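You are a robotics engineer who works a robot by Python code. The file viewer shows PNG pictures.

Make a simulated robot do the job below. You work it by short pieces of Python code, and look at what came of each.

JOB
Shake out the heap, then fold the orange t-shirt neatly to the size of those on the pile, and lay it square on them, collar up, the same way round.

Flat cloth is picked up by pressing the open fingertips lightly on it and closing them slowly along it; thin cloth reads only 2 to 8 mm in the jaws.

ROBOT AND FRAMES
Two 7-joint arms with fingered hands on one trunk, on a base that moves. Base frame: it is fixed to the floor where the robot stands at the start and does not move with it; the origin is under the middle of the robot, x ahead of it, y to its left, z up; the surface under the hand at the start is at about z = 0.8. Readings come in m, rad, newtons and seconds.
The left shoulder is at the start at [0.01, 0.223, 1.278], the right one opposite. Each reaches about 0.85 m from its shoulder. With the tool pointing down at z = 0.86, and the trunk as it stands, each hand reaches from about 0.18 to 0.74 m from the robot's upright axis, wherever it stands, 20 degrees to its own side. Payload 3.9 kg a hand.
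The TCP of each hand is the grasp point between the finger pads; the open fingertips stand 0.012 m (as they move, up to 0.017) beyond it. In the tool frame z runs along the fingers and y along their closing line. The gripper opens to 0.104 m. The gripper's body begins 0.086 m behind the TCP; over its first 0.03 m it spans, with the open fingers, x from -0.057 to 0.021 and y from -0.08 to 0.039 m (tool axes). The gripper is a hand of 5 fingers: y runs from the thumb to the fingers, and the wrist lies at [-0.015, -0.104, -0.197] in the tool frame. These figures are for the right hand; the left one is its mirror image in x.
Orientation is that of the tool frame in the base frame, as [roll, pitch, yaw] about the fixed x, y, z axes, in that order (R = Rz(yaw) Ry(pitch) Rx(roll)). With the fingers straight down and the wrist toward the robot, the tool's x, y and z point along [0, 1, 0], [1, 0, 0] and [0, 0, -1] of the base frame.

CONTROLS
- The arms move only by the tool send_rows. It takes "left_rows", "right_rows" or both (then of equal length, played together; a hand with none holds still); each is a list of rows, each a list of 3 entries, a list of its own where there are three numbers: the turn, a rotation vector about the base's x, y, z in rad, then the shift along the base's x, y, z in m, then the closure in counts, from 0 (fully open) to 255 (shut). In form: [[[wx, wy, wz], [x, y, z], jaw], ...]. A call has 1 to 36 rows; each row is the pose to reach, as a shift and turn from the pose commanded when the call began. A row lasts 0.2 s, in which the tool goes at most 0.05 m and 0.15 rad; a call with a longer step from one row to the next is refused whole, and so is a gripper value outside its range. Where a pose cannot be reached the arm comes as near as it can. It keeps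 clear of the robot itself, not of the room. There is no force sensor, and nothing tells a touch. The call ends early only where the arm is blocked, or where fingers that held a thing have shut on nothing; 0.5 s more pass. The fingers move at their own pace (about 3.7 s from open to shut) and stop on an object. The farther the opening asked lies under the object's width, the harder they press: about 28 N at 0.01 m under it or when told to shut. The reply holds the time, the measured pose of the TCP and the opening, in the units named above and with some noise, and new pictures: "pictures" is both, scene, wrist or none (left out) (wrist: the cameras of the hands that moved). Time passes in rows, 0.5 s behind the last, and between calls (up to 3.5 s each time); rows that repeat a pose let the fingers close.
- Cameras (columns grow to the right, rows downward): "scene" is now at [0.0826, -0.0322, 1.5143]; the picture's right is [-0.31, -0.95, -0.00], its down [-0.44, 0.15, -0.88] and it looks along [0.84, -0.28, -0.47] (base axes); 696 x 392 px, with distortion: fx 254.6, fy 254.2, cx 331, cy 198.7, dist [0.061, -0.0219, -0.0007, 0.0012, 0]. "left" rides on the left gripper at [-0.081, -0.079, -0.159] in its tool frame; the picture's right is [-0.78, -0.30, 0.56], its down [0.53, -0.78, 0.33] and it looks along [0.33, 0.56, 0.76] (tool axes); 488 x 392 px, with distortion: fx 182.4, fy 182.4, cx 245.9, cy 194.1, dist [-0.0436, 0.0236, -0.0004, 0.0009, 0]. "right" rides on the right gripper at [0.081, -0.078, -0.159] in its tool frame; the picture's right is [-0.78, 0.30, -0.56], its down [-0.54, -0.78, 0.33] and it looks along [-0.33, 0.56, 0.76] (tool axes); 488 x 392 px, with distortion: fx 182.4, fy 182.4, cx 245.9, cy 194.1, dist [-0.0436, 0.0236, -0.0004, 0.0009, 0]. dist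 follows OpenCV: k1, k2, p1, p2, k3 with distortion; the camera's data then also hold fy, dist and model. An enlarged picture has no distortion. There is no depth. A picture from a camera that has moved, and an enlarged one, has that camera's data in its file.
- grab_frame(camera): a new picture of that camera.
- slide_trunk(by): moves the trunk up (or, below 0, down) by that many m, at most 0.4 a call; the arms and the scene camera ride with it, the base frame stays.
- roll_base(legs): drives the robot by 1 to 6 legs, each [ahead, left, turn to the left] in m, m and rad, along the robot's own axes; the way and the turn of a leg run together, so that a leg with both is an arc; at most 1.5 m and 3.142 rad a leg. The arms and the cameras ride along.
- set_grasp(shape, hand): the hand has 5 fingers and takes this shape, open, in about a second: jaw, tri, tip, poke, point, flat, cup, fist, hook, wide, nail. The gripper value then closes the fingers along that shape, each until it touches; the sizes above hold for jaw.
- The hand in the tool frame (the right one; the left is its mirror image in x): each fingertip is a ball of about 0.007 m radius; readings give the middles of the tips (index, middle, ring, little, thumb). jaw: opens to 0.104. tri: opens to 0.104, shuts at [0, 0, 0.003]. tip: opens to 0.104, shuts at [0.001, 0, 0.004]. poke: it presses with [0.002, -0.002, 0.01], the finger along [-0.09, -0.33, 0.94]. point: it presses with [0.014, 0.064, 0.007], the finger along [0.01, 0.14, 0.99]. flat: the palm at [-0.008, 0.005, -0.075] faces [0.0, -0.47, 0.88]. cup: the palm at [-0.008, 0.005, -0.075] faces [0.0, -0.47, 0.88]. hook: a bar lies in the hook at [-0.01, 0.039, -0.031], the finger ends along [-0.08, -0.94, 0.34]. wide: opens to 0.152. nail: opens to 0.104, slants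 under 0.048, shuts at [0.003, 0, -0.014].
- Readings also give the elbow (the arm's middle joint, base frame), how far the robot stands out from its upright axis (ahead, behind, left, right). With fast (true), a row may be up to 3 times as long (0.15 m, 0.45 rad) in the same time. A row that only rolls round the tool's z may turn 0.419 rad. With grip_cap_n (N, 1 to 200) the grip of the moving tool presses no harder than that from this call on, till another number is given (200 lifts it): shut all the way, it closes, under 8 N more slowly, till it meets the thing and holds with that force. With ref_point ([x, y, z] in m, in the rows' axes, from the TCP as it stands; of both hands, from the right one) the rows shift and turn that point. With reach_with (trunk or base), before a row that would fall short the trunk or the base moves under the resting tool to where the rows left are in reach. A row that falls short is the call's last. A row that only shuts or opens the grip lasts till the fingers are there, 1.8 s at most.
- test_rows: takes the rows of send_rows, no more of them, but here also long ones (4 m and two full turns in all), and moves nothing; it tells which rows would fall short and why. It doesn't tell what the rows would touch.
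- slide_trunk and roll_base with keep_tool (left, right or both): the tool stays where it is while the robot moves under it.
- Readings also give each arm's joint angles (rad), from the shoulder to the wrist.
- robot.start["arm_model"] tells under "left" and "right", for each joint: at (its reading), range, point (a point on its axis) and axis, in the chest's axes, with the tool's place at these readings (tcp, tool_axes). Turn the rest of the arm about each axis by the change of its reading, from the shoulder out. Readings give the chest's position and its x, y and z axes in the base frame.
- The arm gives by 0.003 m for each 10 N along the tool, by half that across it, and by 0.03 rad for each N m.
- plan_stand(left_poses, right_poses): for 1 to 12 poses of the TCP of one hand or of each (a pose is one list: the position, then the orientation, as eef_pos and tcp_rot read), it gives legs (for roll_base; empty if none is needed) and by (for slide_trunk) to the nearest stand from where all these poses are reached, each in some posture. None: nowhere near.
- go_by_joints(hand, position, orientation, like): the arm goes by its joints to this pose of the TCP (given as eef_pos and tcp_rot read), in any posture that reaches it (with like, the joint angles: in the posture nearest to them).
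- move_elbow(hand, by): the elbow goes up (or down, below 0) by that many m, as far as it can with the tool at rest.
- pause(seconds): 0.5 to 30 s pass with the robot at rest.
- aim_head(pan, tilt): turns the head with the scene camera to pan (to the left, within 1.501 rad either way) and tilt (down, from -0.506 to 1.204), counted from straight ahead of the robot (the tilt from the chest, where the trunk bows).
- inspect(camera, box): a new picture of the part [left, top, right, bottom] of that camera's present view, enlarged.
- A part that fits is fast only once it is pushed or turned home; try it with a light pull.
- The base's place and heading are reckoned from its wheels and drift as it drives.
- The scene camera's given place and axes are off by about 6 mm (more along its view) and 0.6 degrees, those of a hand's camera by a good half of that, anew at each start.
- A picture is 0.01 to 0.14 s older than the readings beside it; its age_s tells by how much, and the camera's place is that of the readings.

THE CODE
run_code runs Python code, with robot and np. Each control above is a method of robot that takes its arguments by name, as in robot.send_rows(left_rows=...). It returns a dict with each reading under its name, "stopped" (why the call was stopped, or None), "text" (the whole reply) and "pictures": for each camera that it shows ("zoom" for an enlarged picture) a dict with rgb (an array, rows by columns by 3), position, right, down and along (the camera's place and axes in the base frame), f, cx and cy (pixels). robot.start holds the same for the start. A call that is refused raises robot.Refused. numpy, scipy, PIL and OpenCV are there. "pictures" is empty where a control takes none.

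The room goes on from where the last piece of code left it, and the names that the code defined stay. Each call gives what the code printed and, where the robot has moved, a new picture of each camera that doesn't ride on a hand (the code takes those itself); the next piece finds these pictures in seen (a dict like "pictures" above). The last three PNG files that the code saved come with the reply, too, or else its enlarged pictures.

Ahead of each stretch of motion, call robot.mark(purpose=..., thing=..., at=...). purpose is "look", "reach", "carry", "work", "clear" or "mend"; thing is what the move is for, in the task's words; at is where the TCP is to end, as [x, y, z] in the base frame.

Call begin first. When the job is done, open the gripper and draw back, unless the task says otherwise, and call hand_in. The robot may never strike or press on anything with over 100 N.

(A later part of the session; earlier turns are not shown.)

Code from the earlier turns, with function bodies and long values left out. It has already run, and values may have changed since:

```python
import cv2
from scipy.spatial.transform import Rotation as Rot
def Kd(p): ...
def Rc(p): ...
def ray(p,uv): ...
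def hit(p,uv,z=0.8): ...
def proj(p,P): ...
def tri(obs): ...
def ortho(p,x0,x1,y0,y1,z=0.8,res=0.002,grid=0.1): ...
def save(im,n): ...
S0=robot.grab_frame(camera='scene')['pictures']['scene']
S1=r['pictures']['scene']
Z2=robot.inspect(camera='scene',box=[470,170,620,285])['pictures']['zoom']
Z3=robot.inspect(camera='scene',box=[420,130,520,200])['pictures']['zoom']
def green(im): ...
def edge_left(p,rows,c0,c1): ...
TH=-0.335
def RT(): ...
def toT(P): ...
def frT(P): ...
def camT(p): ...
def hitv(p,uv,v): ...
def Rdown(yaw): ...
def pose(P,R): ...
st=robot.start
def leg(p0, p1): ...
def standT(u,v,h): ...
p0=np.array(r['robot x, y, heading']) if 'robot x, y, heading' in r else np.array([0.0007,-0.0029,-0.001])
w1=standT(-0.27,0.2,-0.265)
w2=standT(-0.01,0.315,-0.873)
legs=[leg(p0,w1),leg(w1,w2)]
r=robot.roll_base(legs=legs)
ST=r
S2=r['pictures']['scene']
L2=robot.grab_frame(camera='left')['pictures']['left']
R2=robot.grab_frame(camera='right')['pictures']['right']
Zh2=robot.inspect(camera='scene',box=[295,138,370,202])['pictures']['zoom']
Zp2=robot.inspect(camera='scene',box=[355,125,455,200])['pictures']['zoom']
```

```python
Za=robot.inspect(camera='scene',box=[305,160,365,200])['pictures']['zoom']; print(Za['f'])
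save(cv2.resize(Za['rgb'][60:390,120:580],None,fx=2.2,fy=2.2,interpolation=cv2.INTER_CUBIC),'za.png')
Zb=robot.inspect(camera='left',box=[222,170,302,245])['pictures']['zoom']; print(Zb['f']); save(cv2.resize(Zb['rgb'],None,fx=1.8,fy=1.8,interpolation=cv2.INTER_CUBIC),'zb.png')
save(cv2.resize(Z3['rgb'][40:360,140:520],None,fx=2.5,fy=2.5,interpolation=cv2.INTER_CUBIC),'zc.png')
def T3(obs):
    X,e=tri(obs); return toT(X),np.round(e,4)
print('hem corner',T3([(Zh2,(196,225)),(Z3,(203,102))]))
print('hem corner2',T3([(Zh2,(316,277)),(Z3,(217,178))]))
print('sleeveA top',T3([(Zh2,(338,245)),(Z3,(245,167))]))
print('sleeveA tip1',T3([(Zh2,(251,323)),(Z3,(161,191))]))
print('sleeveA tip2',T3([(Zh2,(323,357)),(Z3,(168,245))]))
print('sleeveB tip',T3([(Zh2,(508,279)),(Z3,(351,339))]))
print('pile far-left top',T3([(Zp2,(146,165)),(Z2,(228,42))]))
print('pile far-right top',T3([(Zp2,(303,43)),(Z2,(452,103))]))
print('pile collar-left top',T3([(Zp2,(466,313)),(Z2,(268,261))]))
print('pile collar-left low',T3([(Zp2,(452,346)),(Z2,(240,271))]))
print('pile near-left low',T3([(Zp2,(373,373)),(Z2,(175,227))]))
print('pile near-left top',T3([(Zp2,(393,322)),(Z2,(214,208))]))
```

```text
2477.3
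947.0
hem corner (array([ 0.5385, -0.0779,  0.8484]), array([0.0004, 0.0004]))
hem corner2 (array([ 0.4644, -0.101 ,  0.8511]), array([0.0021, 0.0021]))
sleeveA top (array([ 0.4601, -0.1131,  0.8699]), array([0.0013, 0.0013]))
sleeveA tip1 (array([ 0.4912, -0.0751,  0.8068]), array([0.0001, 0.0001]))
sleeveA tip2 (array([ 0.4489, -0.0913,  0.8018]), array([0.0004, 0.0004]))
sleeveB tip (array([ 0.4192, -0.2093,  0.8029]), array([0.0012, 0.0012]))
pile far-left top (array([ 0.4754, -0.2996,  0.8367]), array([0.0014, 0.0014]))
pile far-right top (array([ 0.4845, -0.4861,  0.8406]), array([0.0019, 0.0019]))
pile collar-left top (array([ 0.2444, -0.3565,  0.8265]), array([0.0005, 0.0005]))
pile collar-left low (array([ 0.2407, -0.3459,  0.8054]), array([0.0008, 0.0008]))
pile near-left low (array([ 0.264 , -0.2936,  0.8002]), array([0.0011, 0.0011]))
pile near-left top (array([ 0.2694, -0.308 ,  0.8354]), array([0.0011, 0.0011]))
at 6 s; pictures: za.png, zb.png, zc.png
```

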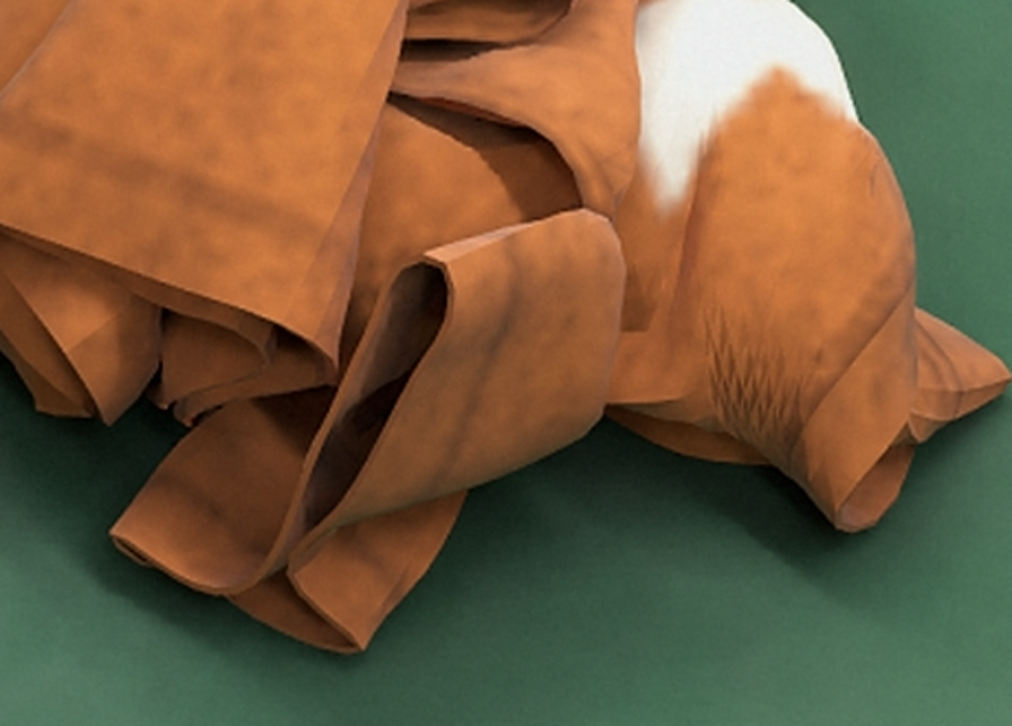

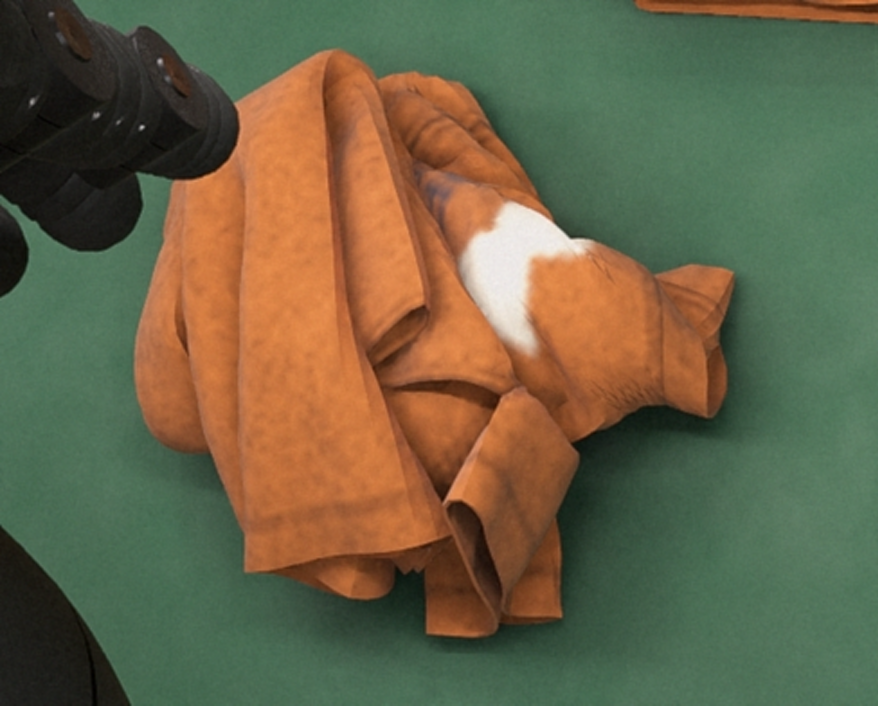

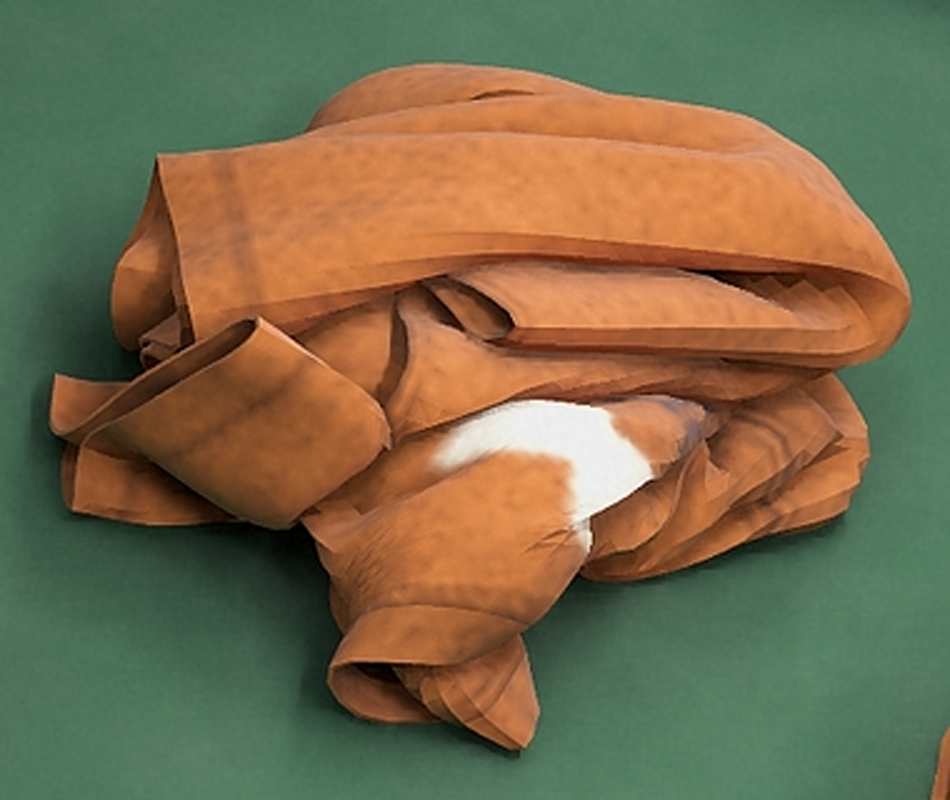

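```python
def zoomP(cam,P,half,full=None):
    full=full or robot.grab_frame(camera=cam)['pictures'][cam]
    c=proj(full,P)[0]; H,W=full['rgb'].shape[:2]
    hw=half*W/H if False else half
    box=[int(max(0,c[0]-hw)),int(max(0,c[1]-half)),int(min(W,c[0]+hw)),int(min(H,c[1]+half))]
    return robot.inspect(camera=cam,box=box)['pictures']['zoom']
def enh(im,s=2,g=0.8):
    im=cv2.resize(im,None,fx=s,fy=s,interpolation=cv2.INTER_CUBIC)
    return (255*(im/255.)**g).clip(0,255).astype(np.uint8)
A=zoomP('scene',frT([0.51,-0.09,0.83]),20); B=zoomP('left',frT([0.51,-0.09,0.83]),22)
print(A['f'],B['f'])
save(enh(A['rgb'],1.6),'a.png'); save(enh(B['rgb'],2),'b.png')
```

```text
2477.3 1611.7
at 6 s; pictures: a.png, b.png
```

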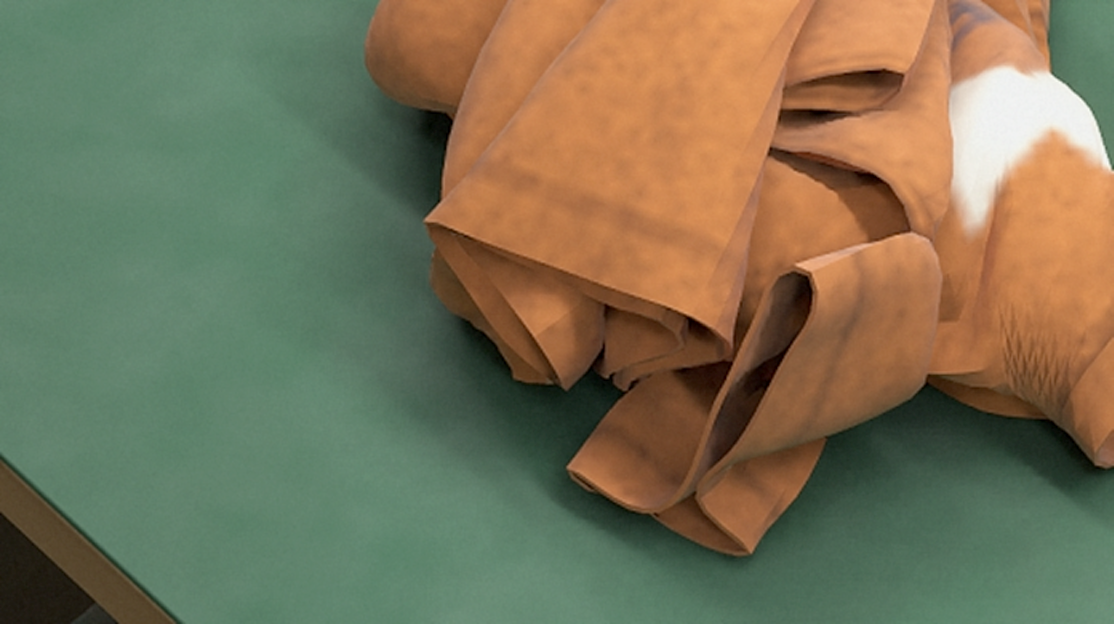

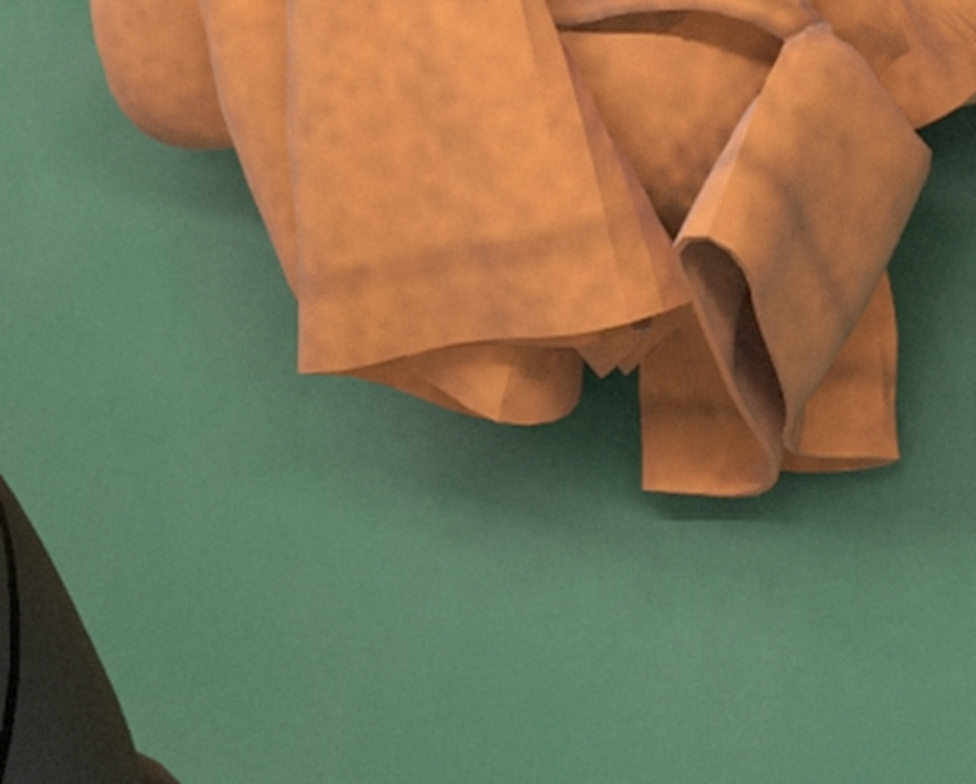

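```python
def zoomN(cam,P,half,n=4,full=None):
    full=full or robot.grab_frame(camera=cam)['pictures'][cam]
    zs=[zoomP(cam,P,half,full) for i in range(n)]
    z=dict(zs[0]); z['rgb']=np.mean([q['rgb'].astype(float) for q in zs],0).astype(np.uint8); return z
def sharp(im,s=3,k=1.5,sig=3):
    im=cv2.resize(im,None,fx=s,fy=s,interpolation=cv2.INTER_LANCZOS4).astype(float)
    im=im+k*(im-cv2.GaussianBlur(im,(0,0),sig*s))
    return (255*(im.clip(0,255)/255)**0.8).astype(np.uint8)
A=zoomN('scene',frT([0.49,-0.09,0.83]),30,4); print(A['f'])
c=proj(A,frT([0.49,-0.09,0.83]))[0].astype(int)
save(sharp(A['rgb'][c[1]-110:c[1]+110,c[0]-140:c[0]+150],4,1.5,2),'a.png')
save(sharp(Z3['rgb'][60:290,150:400],4,1.5,2),'b.png')
```

```text
1653.9
at 6 s; pictures: a.png, b.png
```

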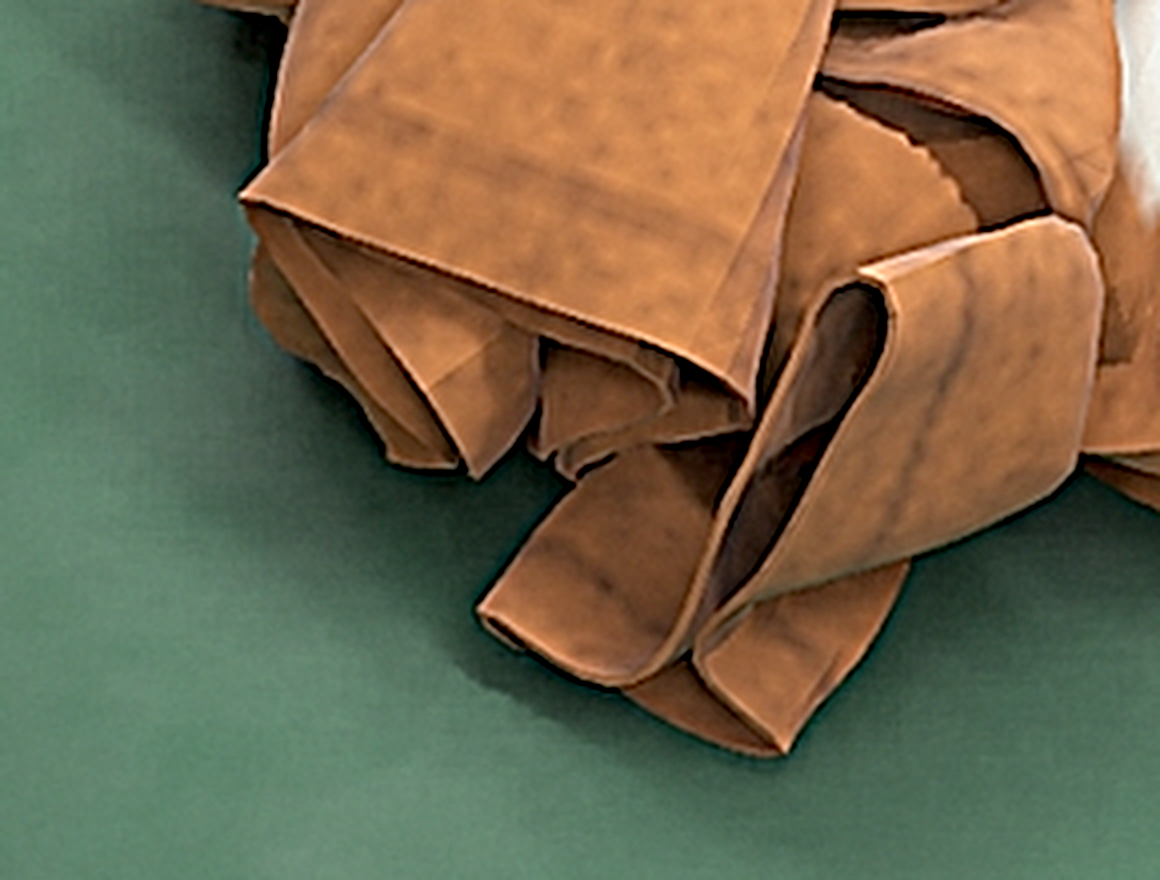

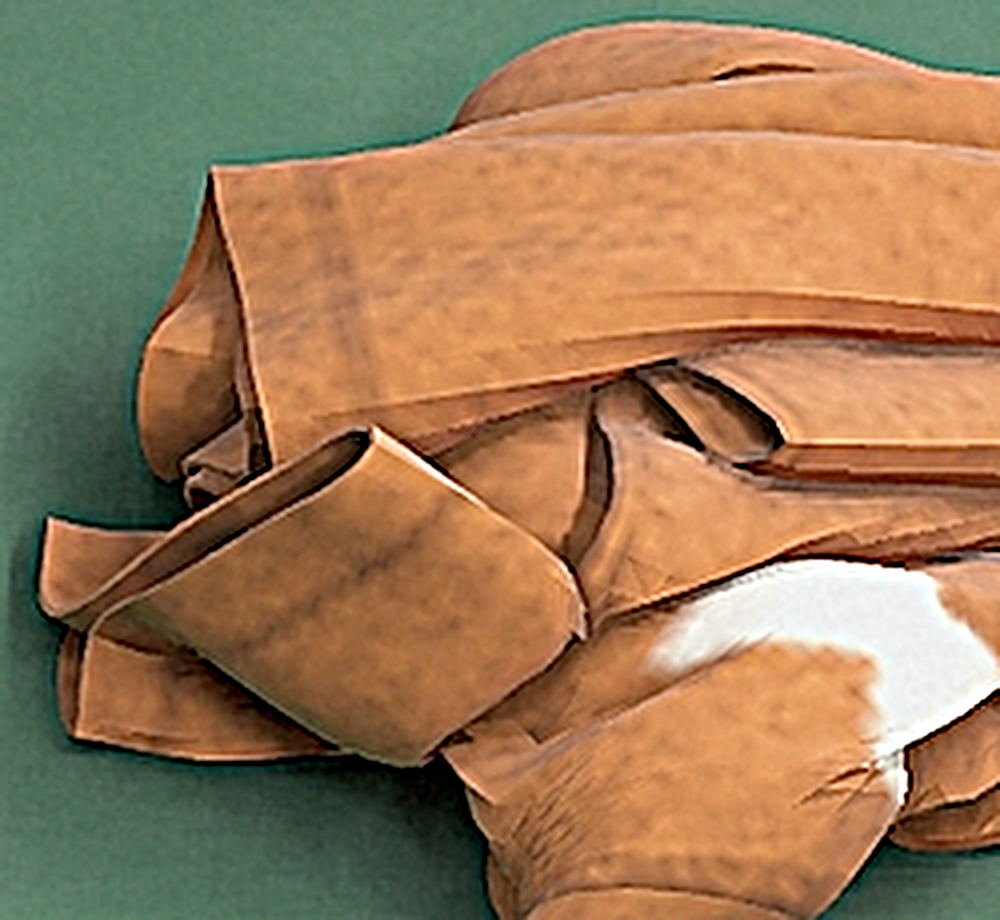

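```python
from scipy.interpolate import PchipInterpolator, CubicSpline
from scipy.spatial.transform import Slerp, RotationSpline
CMD={}
def sync(r,hands=('left','right')):
    for h in hands: CMD[h]=[np.array(r[h+'_eef_pos'],float),Rot.from_euler('xyz',r[h+'_tcp_rot']),CMD[h][2] if h in CMD else 0]
sync(ST)
def RzT(): return Rot.from_euler('z',TH)
def ori(head,pitch=0,side=0):
    # table frame: head = direction thumb->fingers (deg from u, to the left); pitch>0 swings the fingertips forward; side>0 swings them to the hand's left
    return Rot.from_euler('z',np.radians(head))*Rot.from_euler('y',-np.radians(pitch))*Rot.from_euler('x',np.radians(side))*Rdown(0)
def curT(h): return toT(CMD[h][0]),RzT().inv()*CMD[h][1],CMD[h][2]
def jawc(op): return float(np.clip(255*(1-op/0.104),0,255))
def plan(paths,v=0.04,w=0.12,n=None,ease=True,spline='pchip'):
    # paths: {hand:[(P,R,jaw),...]} same number of waypoints, table frame
    W={h:[curT(h)]+[list(x) for x in p] for h,p in paths.items()}
    for h in W:
        for i in range(1,len(W[h])):
            W[h][i]=[W[h][i-1][k] if W[h][i][k] is None else W[h][i][k] for k in range(3)]
    m=len(next(iter(W.values())))
    seg=[max(max(np.linalg.norm(np.array(W[h][i+1][0])-W[h][i][0])/v,(W[h][i+1][1]*W[h][i][1].inv()).magnitude()/w,0.3) for h in W) for i in range(m-1)]
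    T=np.r_[0,np.cumsum(seg)]
    N=n or int(np.ceil(T[-1]+(1.5 if ease else 0)))
    while True:
        sp=np.ones(N)
        if ease and N>3: sp[0]=0.5; sp[-1]=0.35; sp[-2]=0.75
        ts=np.minimum(np.cumsum(sp)/sp.sum()*T[-1],T[-1])
        out={};ok=True
        for h in W:
            Ps=np.array([x[0] for x in W[h]],float)
            P=(PchipInterpolator(T,Ps)(ts) if spline=='pchip' else np.stack([np.interp(ts,T,Ps[:,k]) for k in range(3)],1))
            R=Slerp(T,Rot.concatenate([x[1] for x in W[h]]))(ts)
            J=np.interp(ts,T,[x[2] for x in W[h]])
            out[h]=[(P[i],R[i],float(J[i])) for i in range(N)]
            PP=np.vstack([Ps[0],P]); RR=Rot.concatenate([W[h][0][1],R])
            if np.linalg.norm(np.diff(PP,axis=0),axis=1).max()>0.0495 or (RR[1:]*RR[:-1].inv()).magnitude().max()>0.148: ok=False
        if ok: return out
        N+=1
def rows_of(h,seq):
    P0,R0_,_=CMD[h]
    return [[[float(x) for x in (RzT()*R*R0_.inv()).as_rotvec()],[float(x) for x in frT(P)-P0],int(round(j))] for P,R,j in seq]
def brief(r):
    for h in('left','right'):
        print(h,'T',toT(r[h+'_eef_pos']),'open',r[h+'_opening'],'elbow',toT(r[h+'_elbow']).round(2),'q',r[h+'_joint angles'])
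    print('t',r['time'],'stopped',r['stopped'],'chest',toT(r['chest position']).round(3),r['trunk travel left (down, up)'])
def test(pl):
    n=len(next(iter(pl.values()))); idx=np.unique(np.linspace(0,n-1,min(n,36)).round().astype(int))
    r=robot.test_rows(**{h+'_rows':rows_of(h,[s[i] for i in idx]) for h,s in pl.items()}); print(n,'rows:',r['text'].split('\n')[0] if False else '\n'.join(l for l in r['text'].split('\n') if 'fingertips' not in l)); return r
def run(pl,**kw):
    global ST
    n=len(next(iter(pl.values())))
    for a in range(0,n,36):
        r=robot.send_rows(**{h+'_rows':rows_of(h,s[a:a+36]) for h,s in pl.items()},**kw); ST=r
        for h,s in pl.items():
            P,R,j=s[a:a+36][-1]; CMD[h]=[frT(P),RzT()*R,j]
        if r['stopped'] or 'short' in r['text']:
            print('!!',r['text'].split('time:')[0],r['stopped']); print(r['text']); sync(r,pl.keys()); break
    brief(r); return r
def hold(h,j,n=1):
    P,R,_=curT(h); return [(P,R,j)]*n
def pts(h,P,R):
    s=1 if h=='right' else -1
    return dict(wrist=np.array(P)+R.apply([-0.015*s,-0.104,-0.197]),cam=np.array(P)+R.apply([0.081*s,-0.079,-0.159]))
print(toT(hit(B,np.array([(300,372),(290,100),(690,300)])/2,0.849)))
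Rg=ori(-3,0,-28); Pg=np.array([0.540,-0.094,0.839]); print(Rg.apply([0,0,1]),pts('left',Pg,Rg))
pre=Pg-0.07*Rg.apply([0,0,1])
pl=plan({'left':[(pre,Rg,jawc(0.04)),(Pg,Rg,None)]}); test(pl)
```

```text
[[ 0.5387 -0.0847  0.849 ]
 [ 0.5565 -0.1306  0.849 ]
 [ 0.4665 -0.1108  0.849 ]]
[-0.0246 -0.4688 -0.8829] {'wrist': array([0.4417, 0.017 , 1.0059]), 'cam': array([ 0.4613, -0.0867,  1.0174])}
13 rows: every row is in reach
at 6 s; pictures: scene
```

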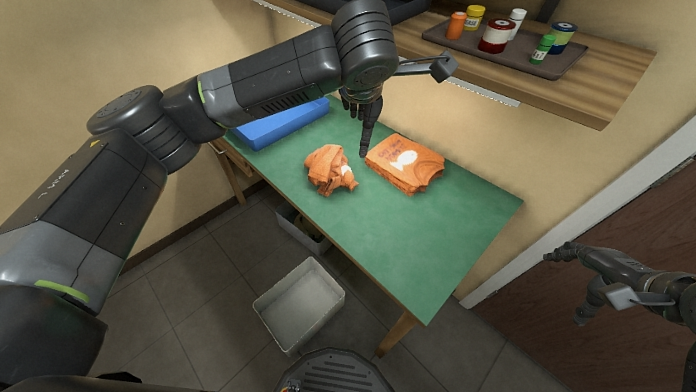

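```python
Rg=ori(12,0,-28); Pg=np.array([0.542,-0.096,0.839]); pre=Pg-0.06*Rg.apply([0,0,1])
pl=plan({'left':[(pre,Rg,jawc(0.04))]}); test(pl)
robot.mark(purpose='reach',thing='hem corner of the orange t-shirt',at=list(map(float,frT(Pg))))
r=run(pl,pictures='both')
L3=r['pictures']['left']; S3=r['pictures']['scene']; print(r['left_fingertips'])
A=zoomP('left',frT(Pg),55,L3); B=zoomP('scene',frT(Pg),35,S3)
def draw(p,Ps,s=1.5,col=(0,255,255)):
    im=cv2.resize(p['rgb'],None,fx=s,fy=s,interpolation=cv2.INTER_CUBIC)
    for i,uv in enumerate(proj(p,frT(Ps))):
        c=(int((uv[0]+.5)*s),int((uv[1]+.5)*s)); cv2.circle(im,c,4,col,1); cv2.putText(im,str(i),(c[0]+5,c[1]-5),0,0.45,col,1)
    return im
def tipsT(r,h):
    return toT(np.array(r[h+'_eef_pos'])+Rot.from_euler('xyz',r[h+'_tcp_rot']).apply(r[h+'_fingertips']))
M=np.vstack([Pg,[0.5385,-0.08,0.848],tipsT(r,'left')])
save(draw(A,M),'a.png'); save(draw(B,M),'b.png')
```

```text
12 rows: every row is in reach
left T [ 0.5356 -0.0676  0.8936] open 0.04 elbow [0.42 0.31 1.1 ] q [0.96, 0.391, -1.215, 1.216, 0.227, -1.304, 2.171]
right T [-0.1265 -0.1733  0.9796] open 0.1037 elbow [-0.35  0.1   1.01] q [-0.262, 0.529, 0.588, 2.321, 0.771, -1.581, -0.005]
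t 9.1 stopped None chest [-0.027  0.338  1.277] [-0.391, 0.0]
[[-0.0063, 0.0269, 0.0046], [0.0111, 0.0268, 0.0039], [0.0269, 0.0288, 0.0001], [0.0431, 0.0292, -0.0126], [0.0002, -0.0278, 0.0026]]
at 9 s; pictures: scene, a.png, b.png
```

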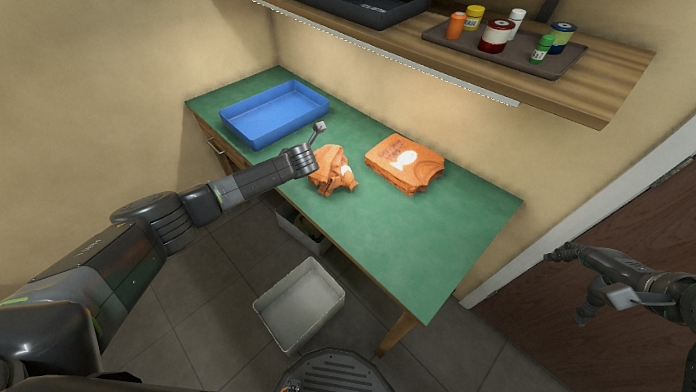

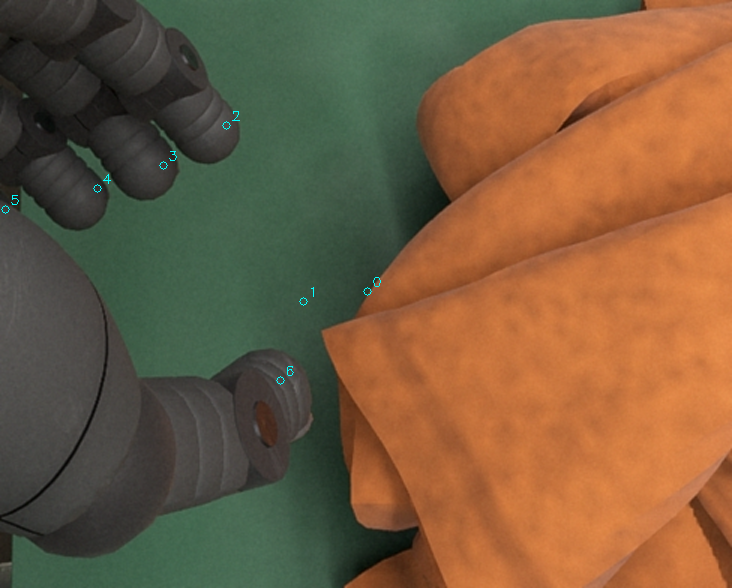

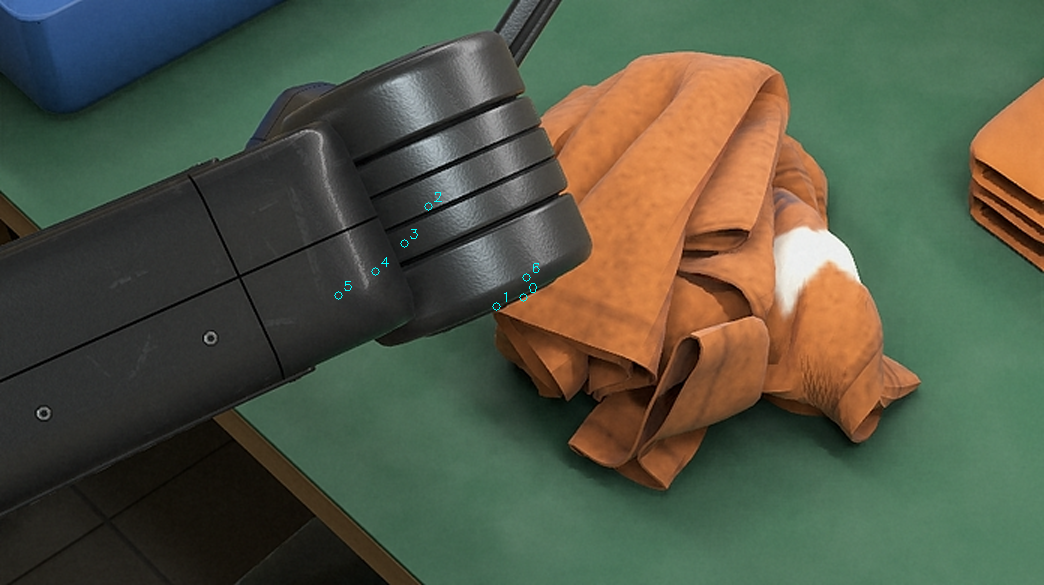

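```python
uvA=np.array([323,331])/1.5-0.5
print(T3([(A,uvA),(Zh2,(196,225)),(Z3,(203,102))]))
print(T3([(A,uvA),(Zb,(246/1.8,571/1.8))]))
print(T3([(A,uvA+np.array([19,-7])/1.5),(Zb,(246/1.8,571/1.8)),(Zh2,(196,225)),(Z3,(203,102))]))
for z in(0.845,0.85,0.855): print(toT(hit(A,np.array([(323,331),(450,293),(600,235),(410,500)])/1.5,z)))
```

```text
(array([ 0.5332, -0.0791,  0.8514]), array([0.0055, 0.0041, 0.0016]))
(array([ 0.5242, -0.0838,  0.8679]), array([0.0004, 0.0004]))
(array([ 0.5363, -0.0821,  0.8489]), array([0.0075, 0.0031, 0.005 , 0.0043]))
[[ 0.5316 -0.0837  0.845 ]
 [ 0.5365 -0.1149  0.845 ]
 [ 0.5455 -0.1531  0.845 ]
 [ 0.4928 -0.0964  0.845 ]]
[[ 0.53   -0.0836  0.85  ]
 [ 0.5347 -0.1142  0.85  ]
 [ 0.5435 -0.1515  0.85  ]
 [ 0.492  -0.096   0.85  ]]
[[ 0.5283 -0.0836  0.855 ]
 [ 0.533  -0.1135  0.855 ]
 [ 0.5416 -0.15    0.855 ]
 [ 0.4912 -0.0957  0.855 ]]
at 9 s; pictures: none, as the robot has not moved
```

```python
Pg=np.array([0.533,-0.102,0.839])
robot.mark(purpose='reach',thing='hem corner of the orange t-shirt',at=list(map(float,frT(Pg))))
pl=plan({'left':[(Pg,Rg,None)]},v=0.025); pl['left']+=[(Pg,Rg,255)]
r=run(pl,pictures='wrist')
L4=r['pictures']['left']
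A=zoomP('left',frT(Pg),50,L4); save(draw(A,tipsT(r,'left')),'a.png')
```

```text
left T [ 0.5323 -0.1011  0.8405] open 0.0 elbow [0.38 0.27 1.1 ] q [0.962, 0.215, -1.262, 0.873, 0.19, -1.119, 2.204]
right T [-0.1266 -0.1736  0.9795] open 0.1037 elbow [-0.35  0.1   1.  ] q [-0.262, 0.529, 0.588, 2.323, 0.771, -1.581, -0.003]
t 12.7 stopped None chest [-0.027  0.338  1.276] [-0.391, 0.0]
at 13 s; pictures: scene, a.png
```

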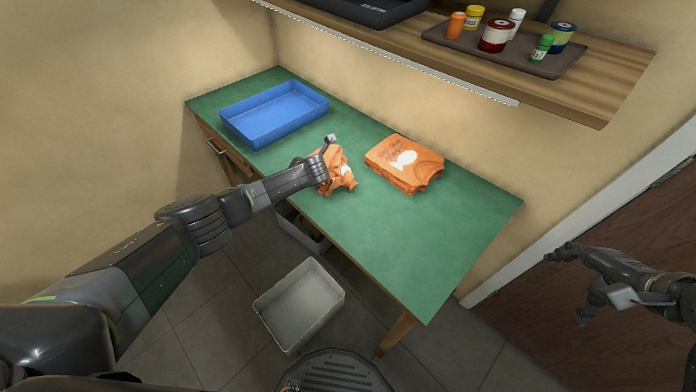

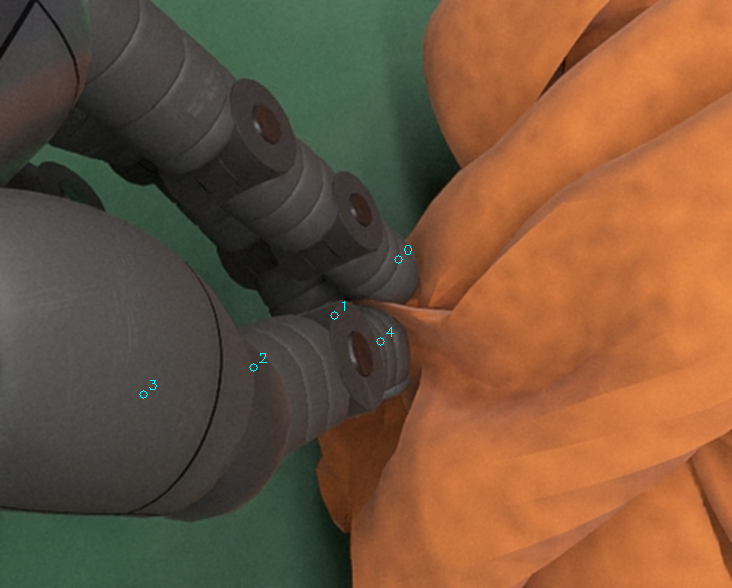

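```python
Rtop=ori(-25,25,-35); Ptop=np.array([0.36,-0.08,1.44]); print(Rtop.apply([0,0,1]),pts('left',Ptop,Rtop))
robot.mark(purpose='work',thing='orange t-shirt: lift and shake out the heap',at=list(map(float,frT(Ptop))))
pl=plan({'left':[([0.52,-0.115,0.98],None,None)]},v=0.035)
r=run(pl,pictures='both')
A=zoomP('left',frT([0.52,-0.115,0.96]),80,r['pictures']['left']); save(A['rgb'],'a.png')
B=zoomP('scene',frT([0.52,-0.115,0.9]),55,r['pictures']['scene']); save(B['rgb'],'b.png')
test(plan({'left':[([0.46,-0.11,1.2],None,None),(Ptop,Rtop,None)]}))
```

```text
[ 0.0713 -0.6661 -0.7424] {'wrist': array([0.269 , 0.1007, 1.5345]), 'cam': array([0.2379, 0.0043, 1.5668])}
left T [ 0.5194 -0.1148  0.9815] open 0.0 elbow [0.41 0.27 1.14] q [1.117, 0.295, -1.185, 1.187, 0.312, -1.443, 2.094]
right T [-0.1264 -0.1736  0.9794] open 0.1037 elbow [-0.35  0.1   1.01] q [-0.264, 0.529, 0.586, 2.321, 0.77, -1.58, -0.005]
t 14.4 stopped None chest [-0.027  0.338  1.277] [-0.391, 0.0]
14 rows: every row is in reach
at 15 s; pictures: scene, a.png, b.png
```

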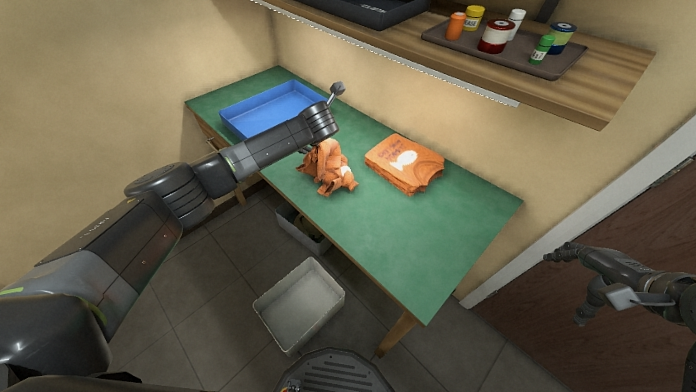

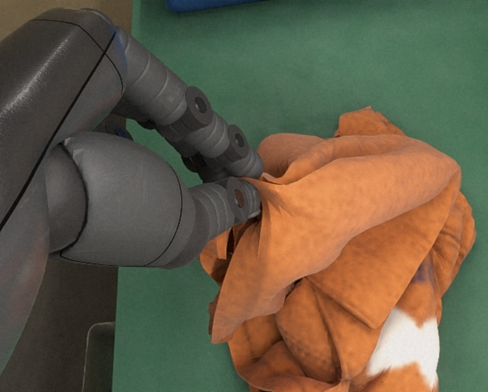

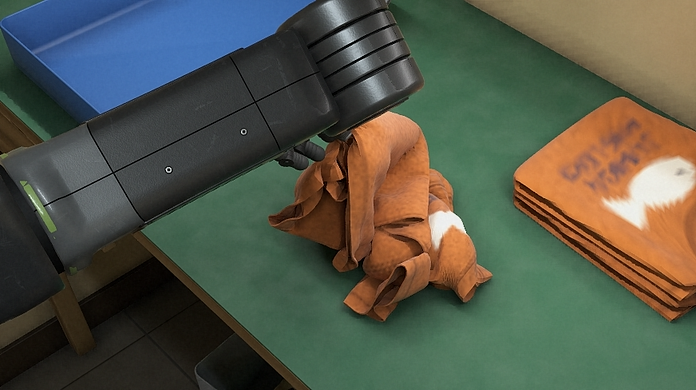

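```python
Rtop=ori(-20,15,-38); Ptop=np.array([0.40,-0.09,1.46])
pl=plan({'left':[([0.49,-0.11,1.2],None,None),(Ptop,Rtop,None)]}); test(pl)
r=run(pl,pictures='both')
S4=r['pictures']['scene']
B=zoomP('scene',frT([0.40,-0.09,1.2]),130,S4); save(enh(B['rgb'],1.5),'b.png')
save(np.hstack([r['pictures']['left']['rgb'],robot.grab_frame(camera='right')['pictures']['right']['rgb']]),'lr.png')
```

```text
14 rows: every row is in reach
left T [ 0.4    -0.0885  1.4614] open 0.0 elbow [0.43 0.26 1.36] q [1.796, 0.316, -0.864, 1.491, 0.731, -1.721, 1.499]
right T [-0.1265 -0.1732  0.9795] open 0.1037 elbow [-0.35  0.1   1.01] q [-0.264, 0.529, 0.588, 2.321, 0.771, -1.581, -0.005]
t 19.3 stopped None chest [-0.027  0.338  1.277] [-0.391, 0.0]
at 20 s; pictures: scene, b.png, lr.png
```

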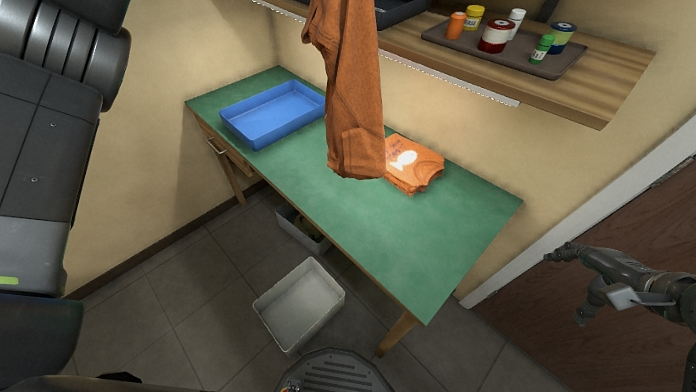

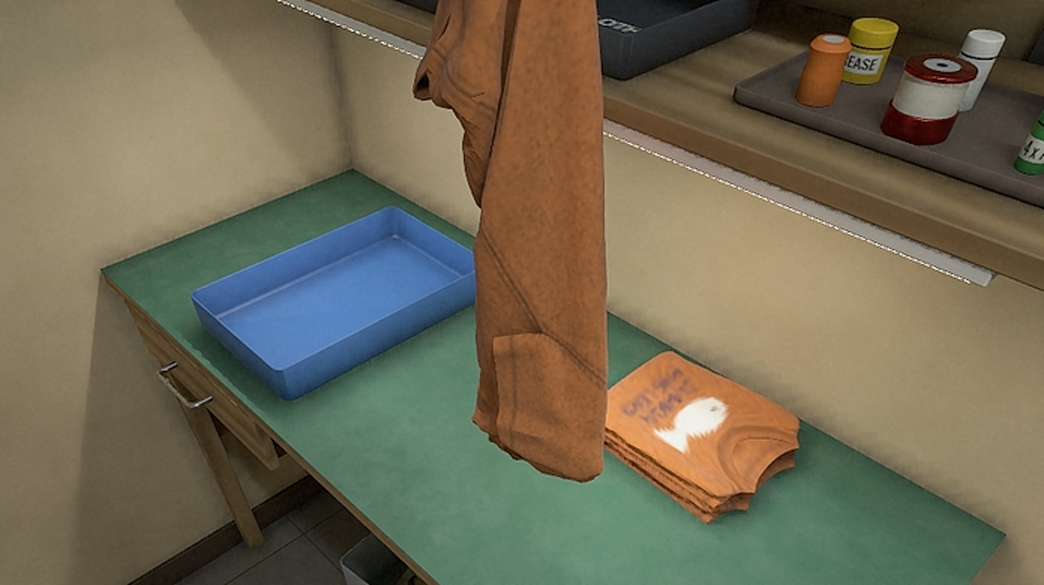

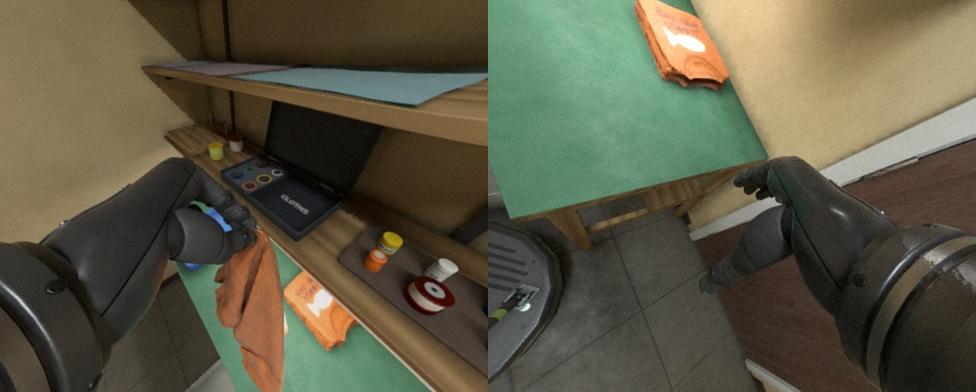

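```python
robot.mark(purpose='look',thing='hanging orange t-shirt',at=list(map(float,CMD['left'][0])))
r=robot.aim_head(pan=0.15,tilt=0.6); S5=r['pictures']['scene']
B=zoomN('scene',frT([0.40,-0.09,1.36]),70,2,S5); save(enh(B['rgb'],1.6,0.65),'a.png')
B2=zoomN('scene',frT([0.40,-0.09,1.10]),60,2,S5); save(enh(B2['rgb'],1.6,0.65),'b.png')
L5=robot.grab_frame(camera='left')['pictures']['left']
C=robot.inspect(camera='left',box=[180,210,340,392])['pictures']['zoom']; save(enh(C['rgb'],2,0.65),'c.png')
```

```text
at 23 s; pictures: scene, a.png, b.png, c.png
```

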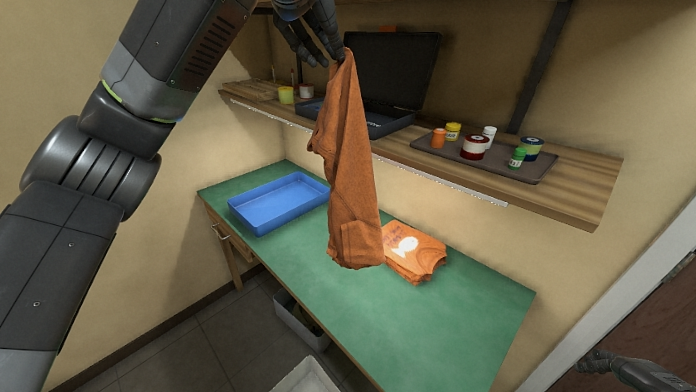

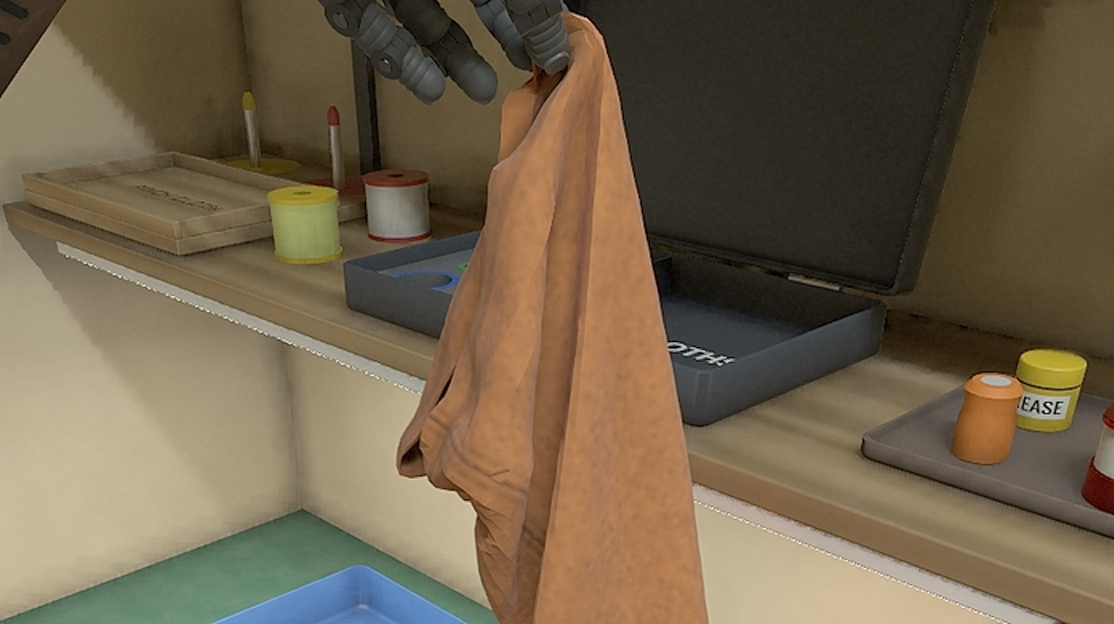

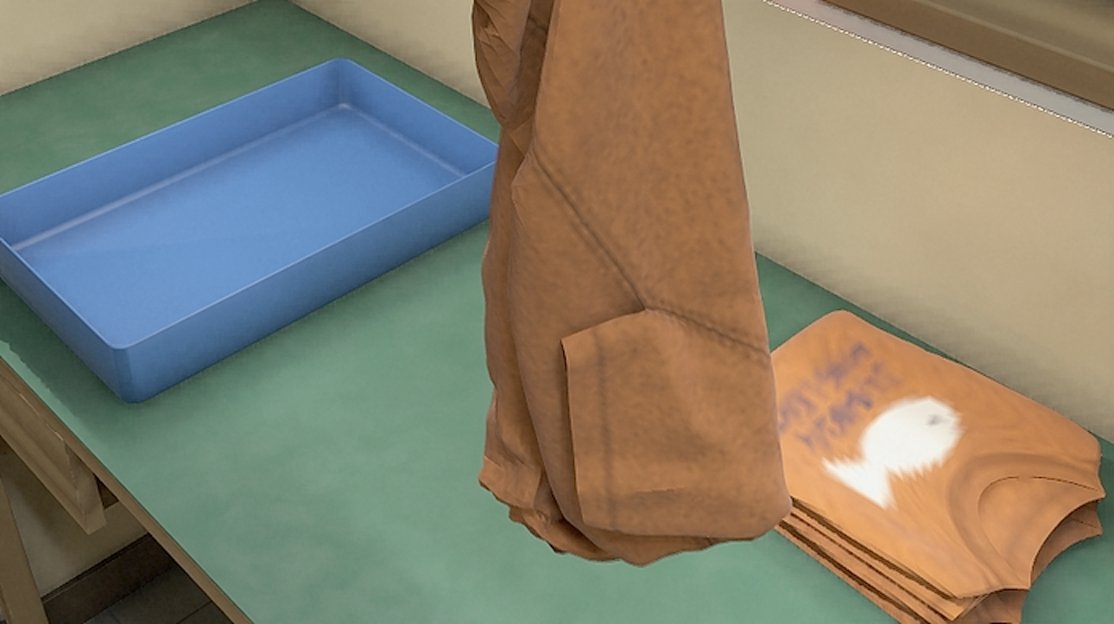

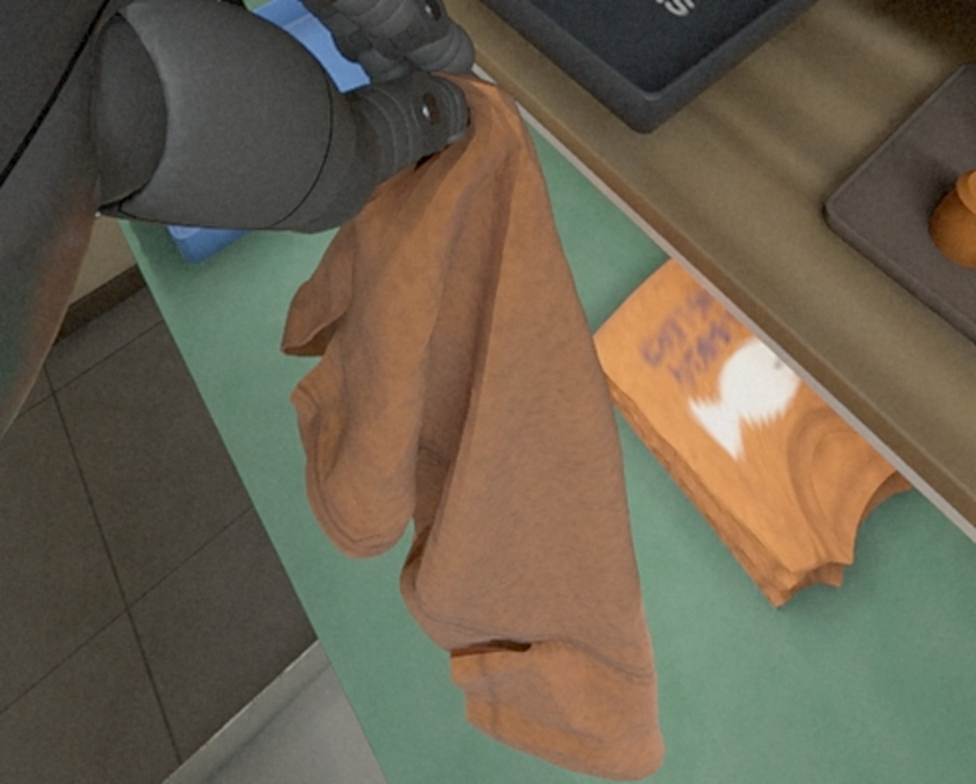

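```python
print('upper shelf',T3([(S0,(487,17)),(S0,(487,17.1))])[0] if False else '', toT(hit(S0,[(359,55),(487,17)],1.56)), toT(hit(S0,[(359,55),(487,17)],1.59)))
Rn=ori(-100,25,-10); Pn=np.array([0.33,-0.07,1.45]); print(Rn.apply([0,0,1]),pts('left',Pn,Rn))
pl=plan({'left':[(Pn,Rn,None)]})
for P,R,j in pl['left'][::3]: print(pts('left',P,R))
test(pl)
```

```text
upper shelf  [[ 1.912  -0.2602  1.56  ]
 [ 0.121  -0.2766  1.56  ]] [[ 3.3456 -0.3701  1.59  ]
 [ 0.379  -0.3973  1.59  ]]
[-0.2433 -0.3797 -0.8925] {'wrist': array([0.4087, 0.094 , 1.5795]), 'cam': array([0.3036, 0.0806, 1.5713])}
{'wrist': array([0.3191, 0.087 , 1.5725]), 'cam': array([ 0.295 , -0.0108,  1.6063])}
{'wrist': array([0.3436, 0.1074, 1.5665]), 'cam': array([0.2867, 0.0216, 1.5928])}
{'wrist': array([0.3708, 0.114 , 1.5666]), 'cam': array([0.2876, 0.0497, 1.5818])}
{'wrist': array([0.3955, 0.1067, 1.5725]), 'cam': array([0.2955, 0.0709, 1.5742])}
{'wrist': array([0.4087, 0.094 , 1.5795]), 'cam': array([0.3036, 0.0806, 1.5713])}
13 rows: every row is in reach
at 23 s; pictures: scene
```

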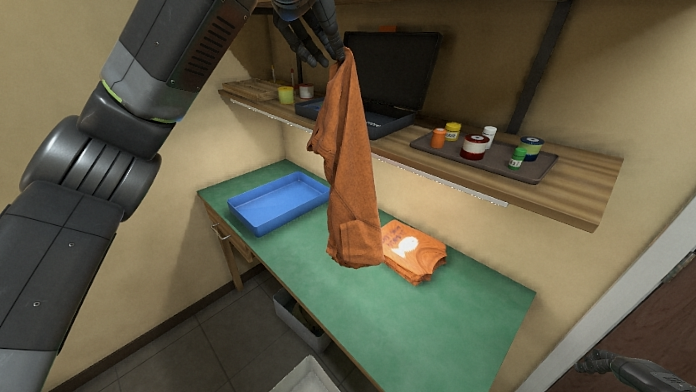

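```python
Rr=ori(5,45,0); Pr=np.array([0.12,-0.12,0.98])
pl=plan({'left':[(Pn,Rn,None)],'right':[(Pr,Rr,jawc(0.06))]}); 
for P,R,j in pl['right'][::3]: print(pts('right',P,R))
t=test(pl)
if 'short' not in t['text']:
    robot.mark(purpose='reach',thing='shoulder of the orange t-shirt',at=list(map(float,frT(Pr))))
    r=run(pl,pictures='both')
    S6=robot.grab_frame(camera='scene')['pictures']['scene']; R6=robot.grab_frame(camera='right')['pictures']['right']
    B=zoomN('scene',frT([0.33,-0.07,1.10]),70,2,S6); save(enh(B['rgb'],1.6,0.65),'a.png')
    save(enh(R6['rgb'],2,0.7),'b.png')
```

```text
{'wrist': array([-0.2008, -0.1002,  1.1734]), 'cam': array([-0.1108, -0.0563,  1.1379])}
{'wrist': array([-0.1883, -0.0983,  1.1461]), 'cam': array([-0.1054, -0.036 ,  1.1231])}
{'wrist': array([-0.1652, -0.1101,  1.1114]), 'cam': array([-0.0957, -0.0309,  1.0974])}
{'wrist': array([-0.1274, -0.1329,  1.0729]), 'cam': array([-0.0764, -0.0402,  1.0634])}
{'wrist': array([-0.0907, -0.1535,  1.0458]), 'cam': array([-0.0547, -0.054 ,  1.0366])}
13 rows: every row is in reach
left T [ 0.3296 -0.069   1.4505] open 0.0 elbow [0.44 0.27 1.33] q [1.698, 0.337, -0.639, 1.332, 1.454, -1.447, 0.166]
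right T [ 0.1196 -0.1192  0.981 ] open 0.0598 elbow [-0.24  0.1   0.96] q [-0.021, 0.281, 0.218, 1.887, 1.56, -1.182, -1.133]
t 27.2 stopped None chest [-0.026  0.338  1.276] [-0.391, 0.0]
at 28 s; pictures: scene, a.png, b.png
```

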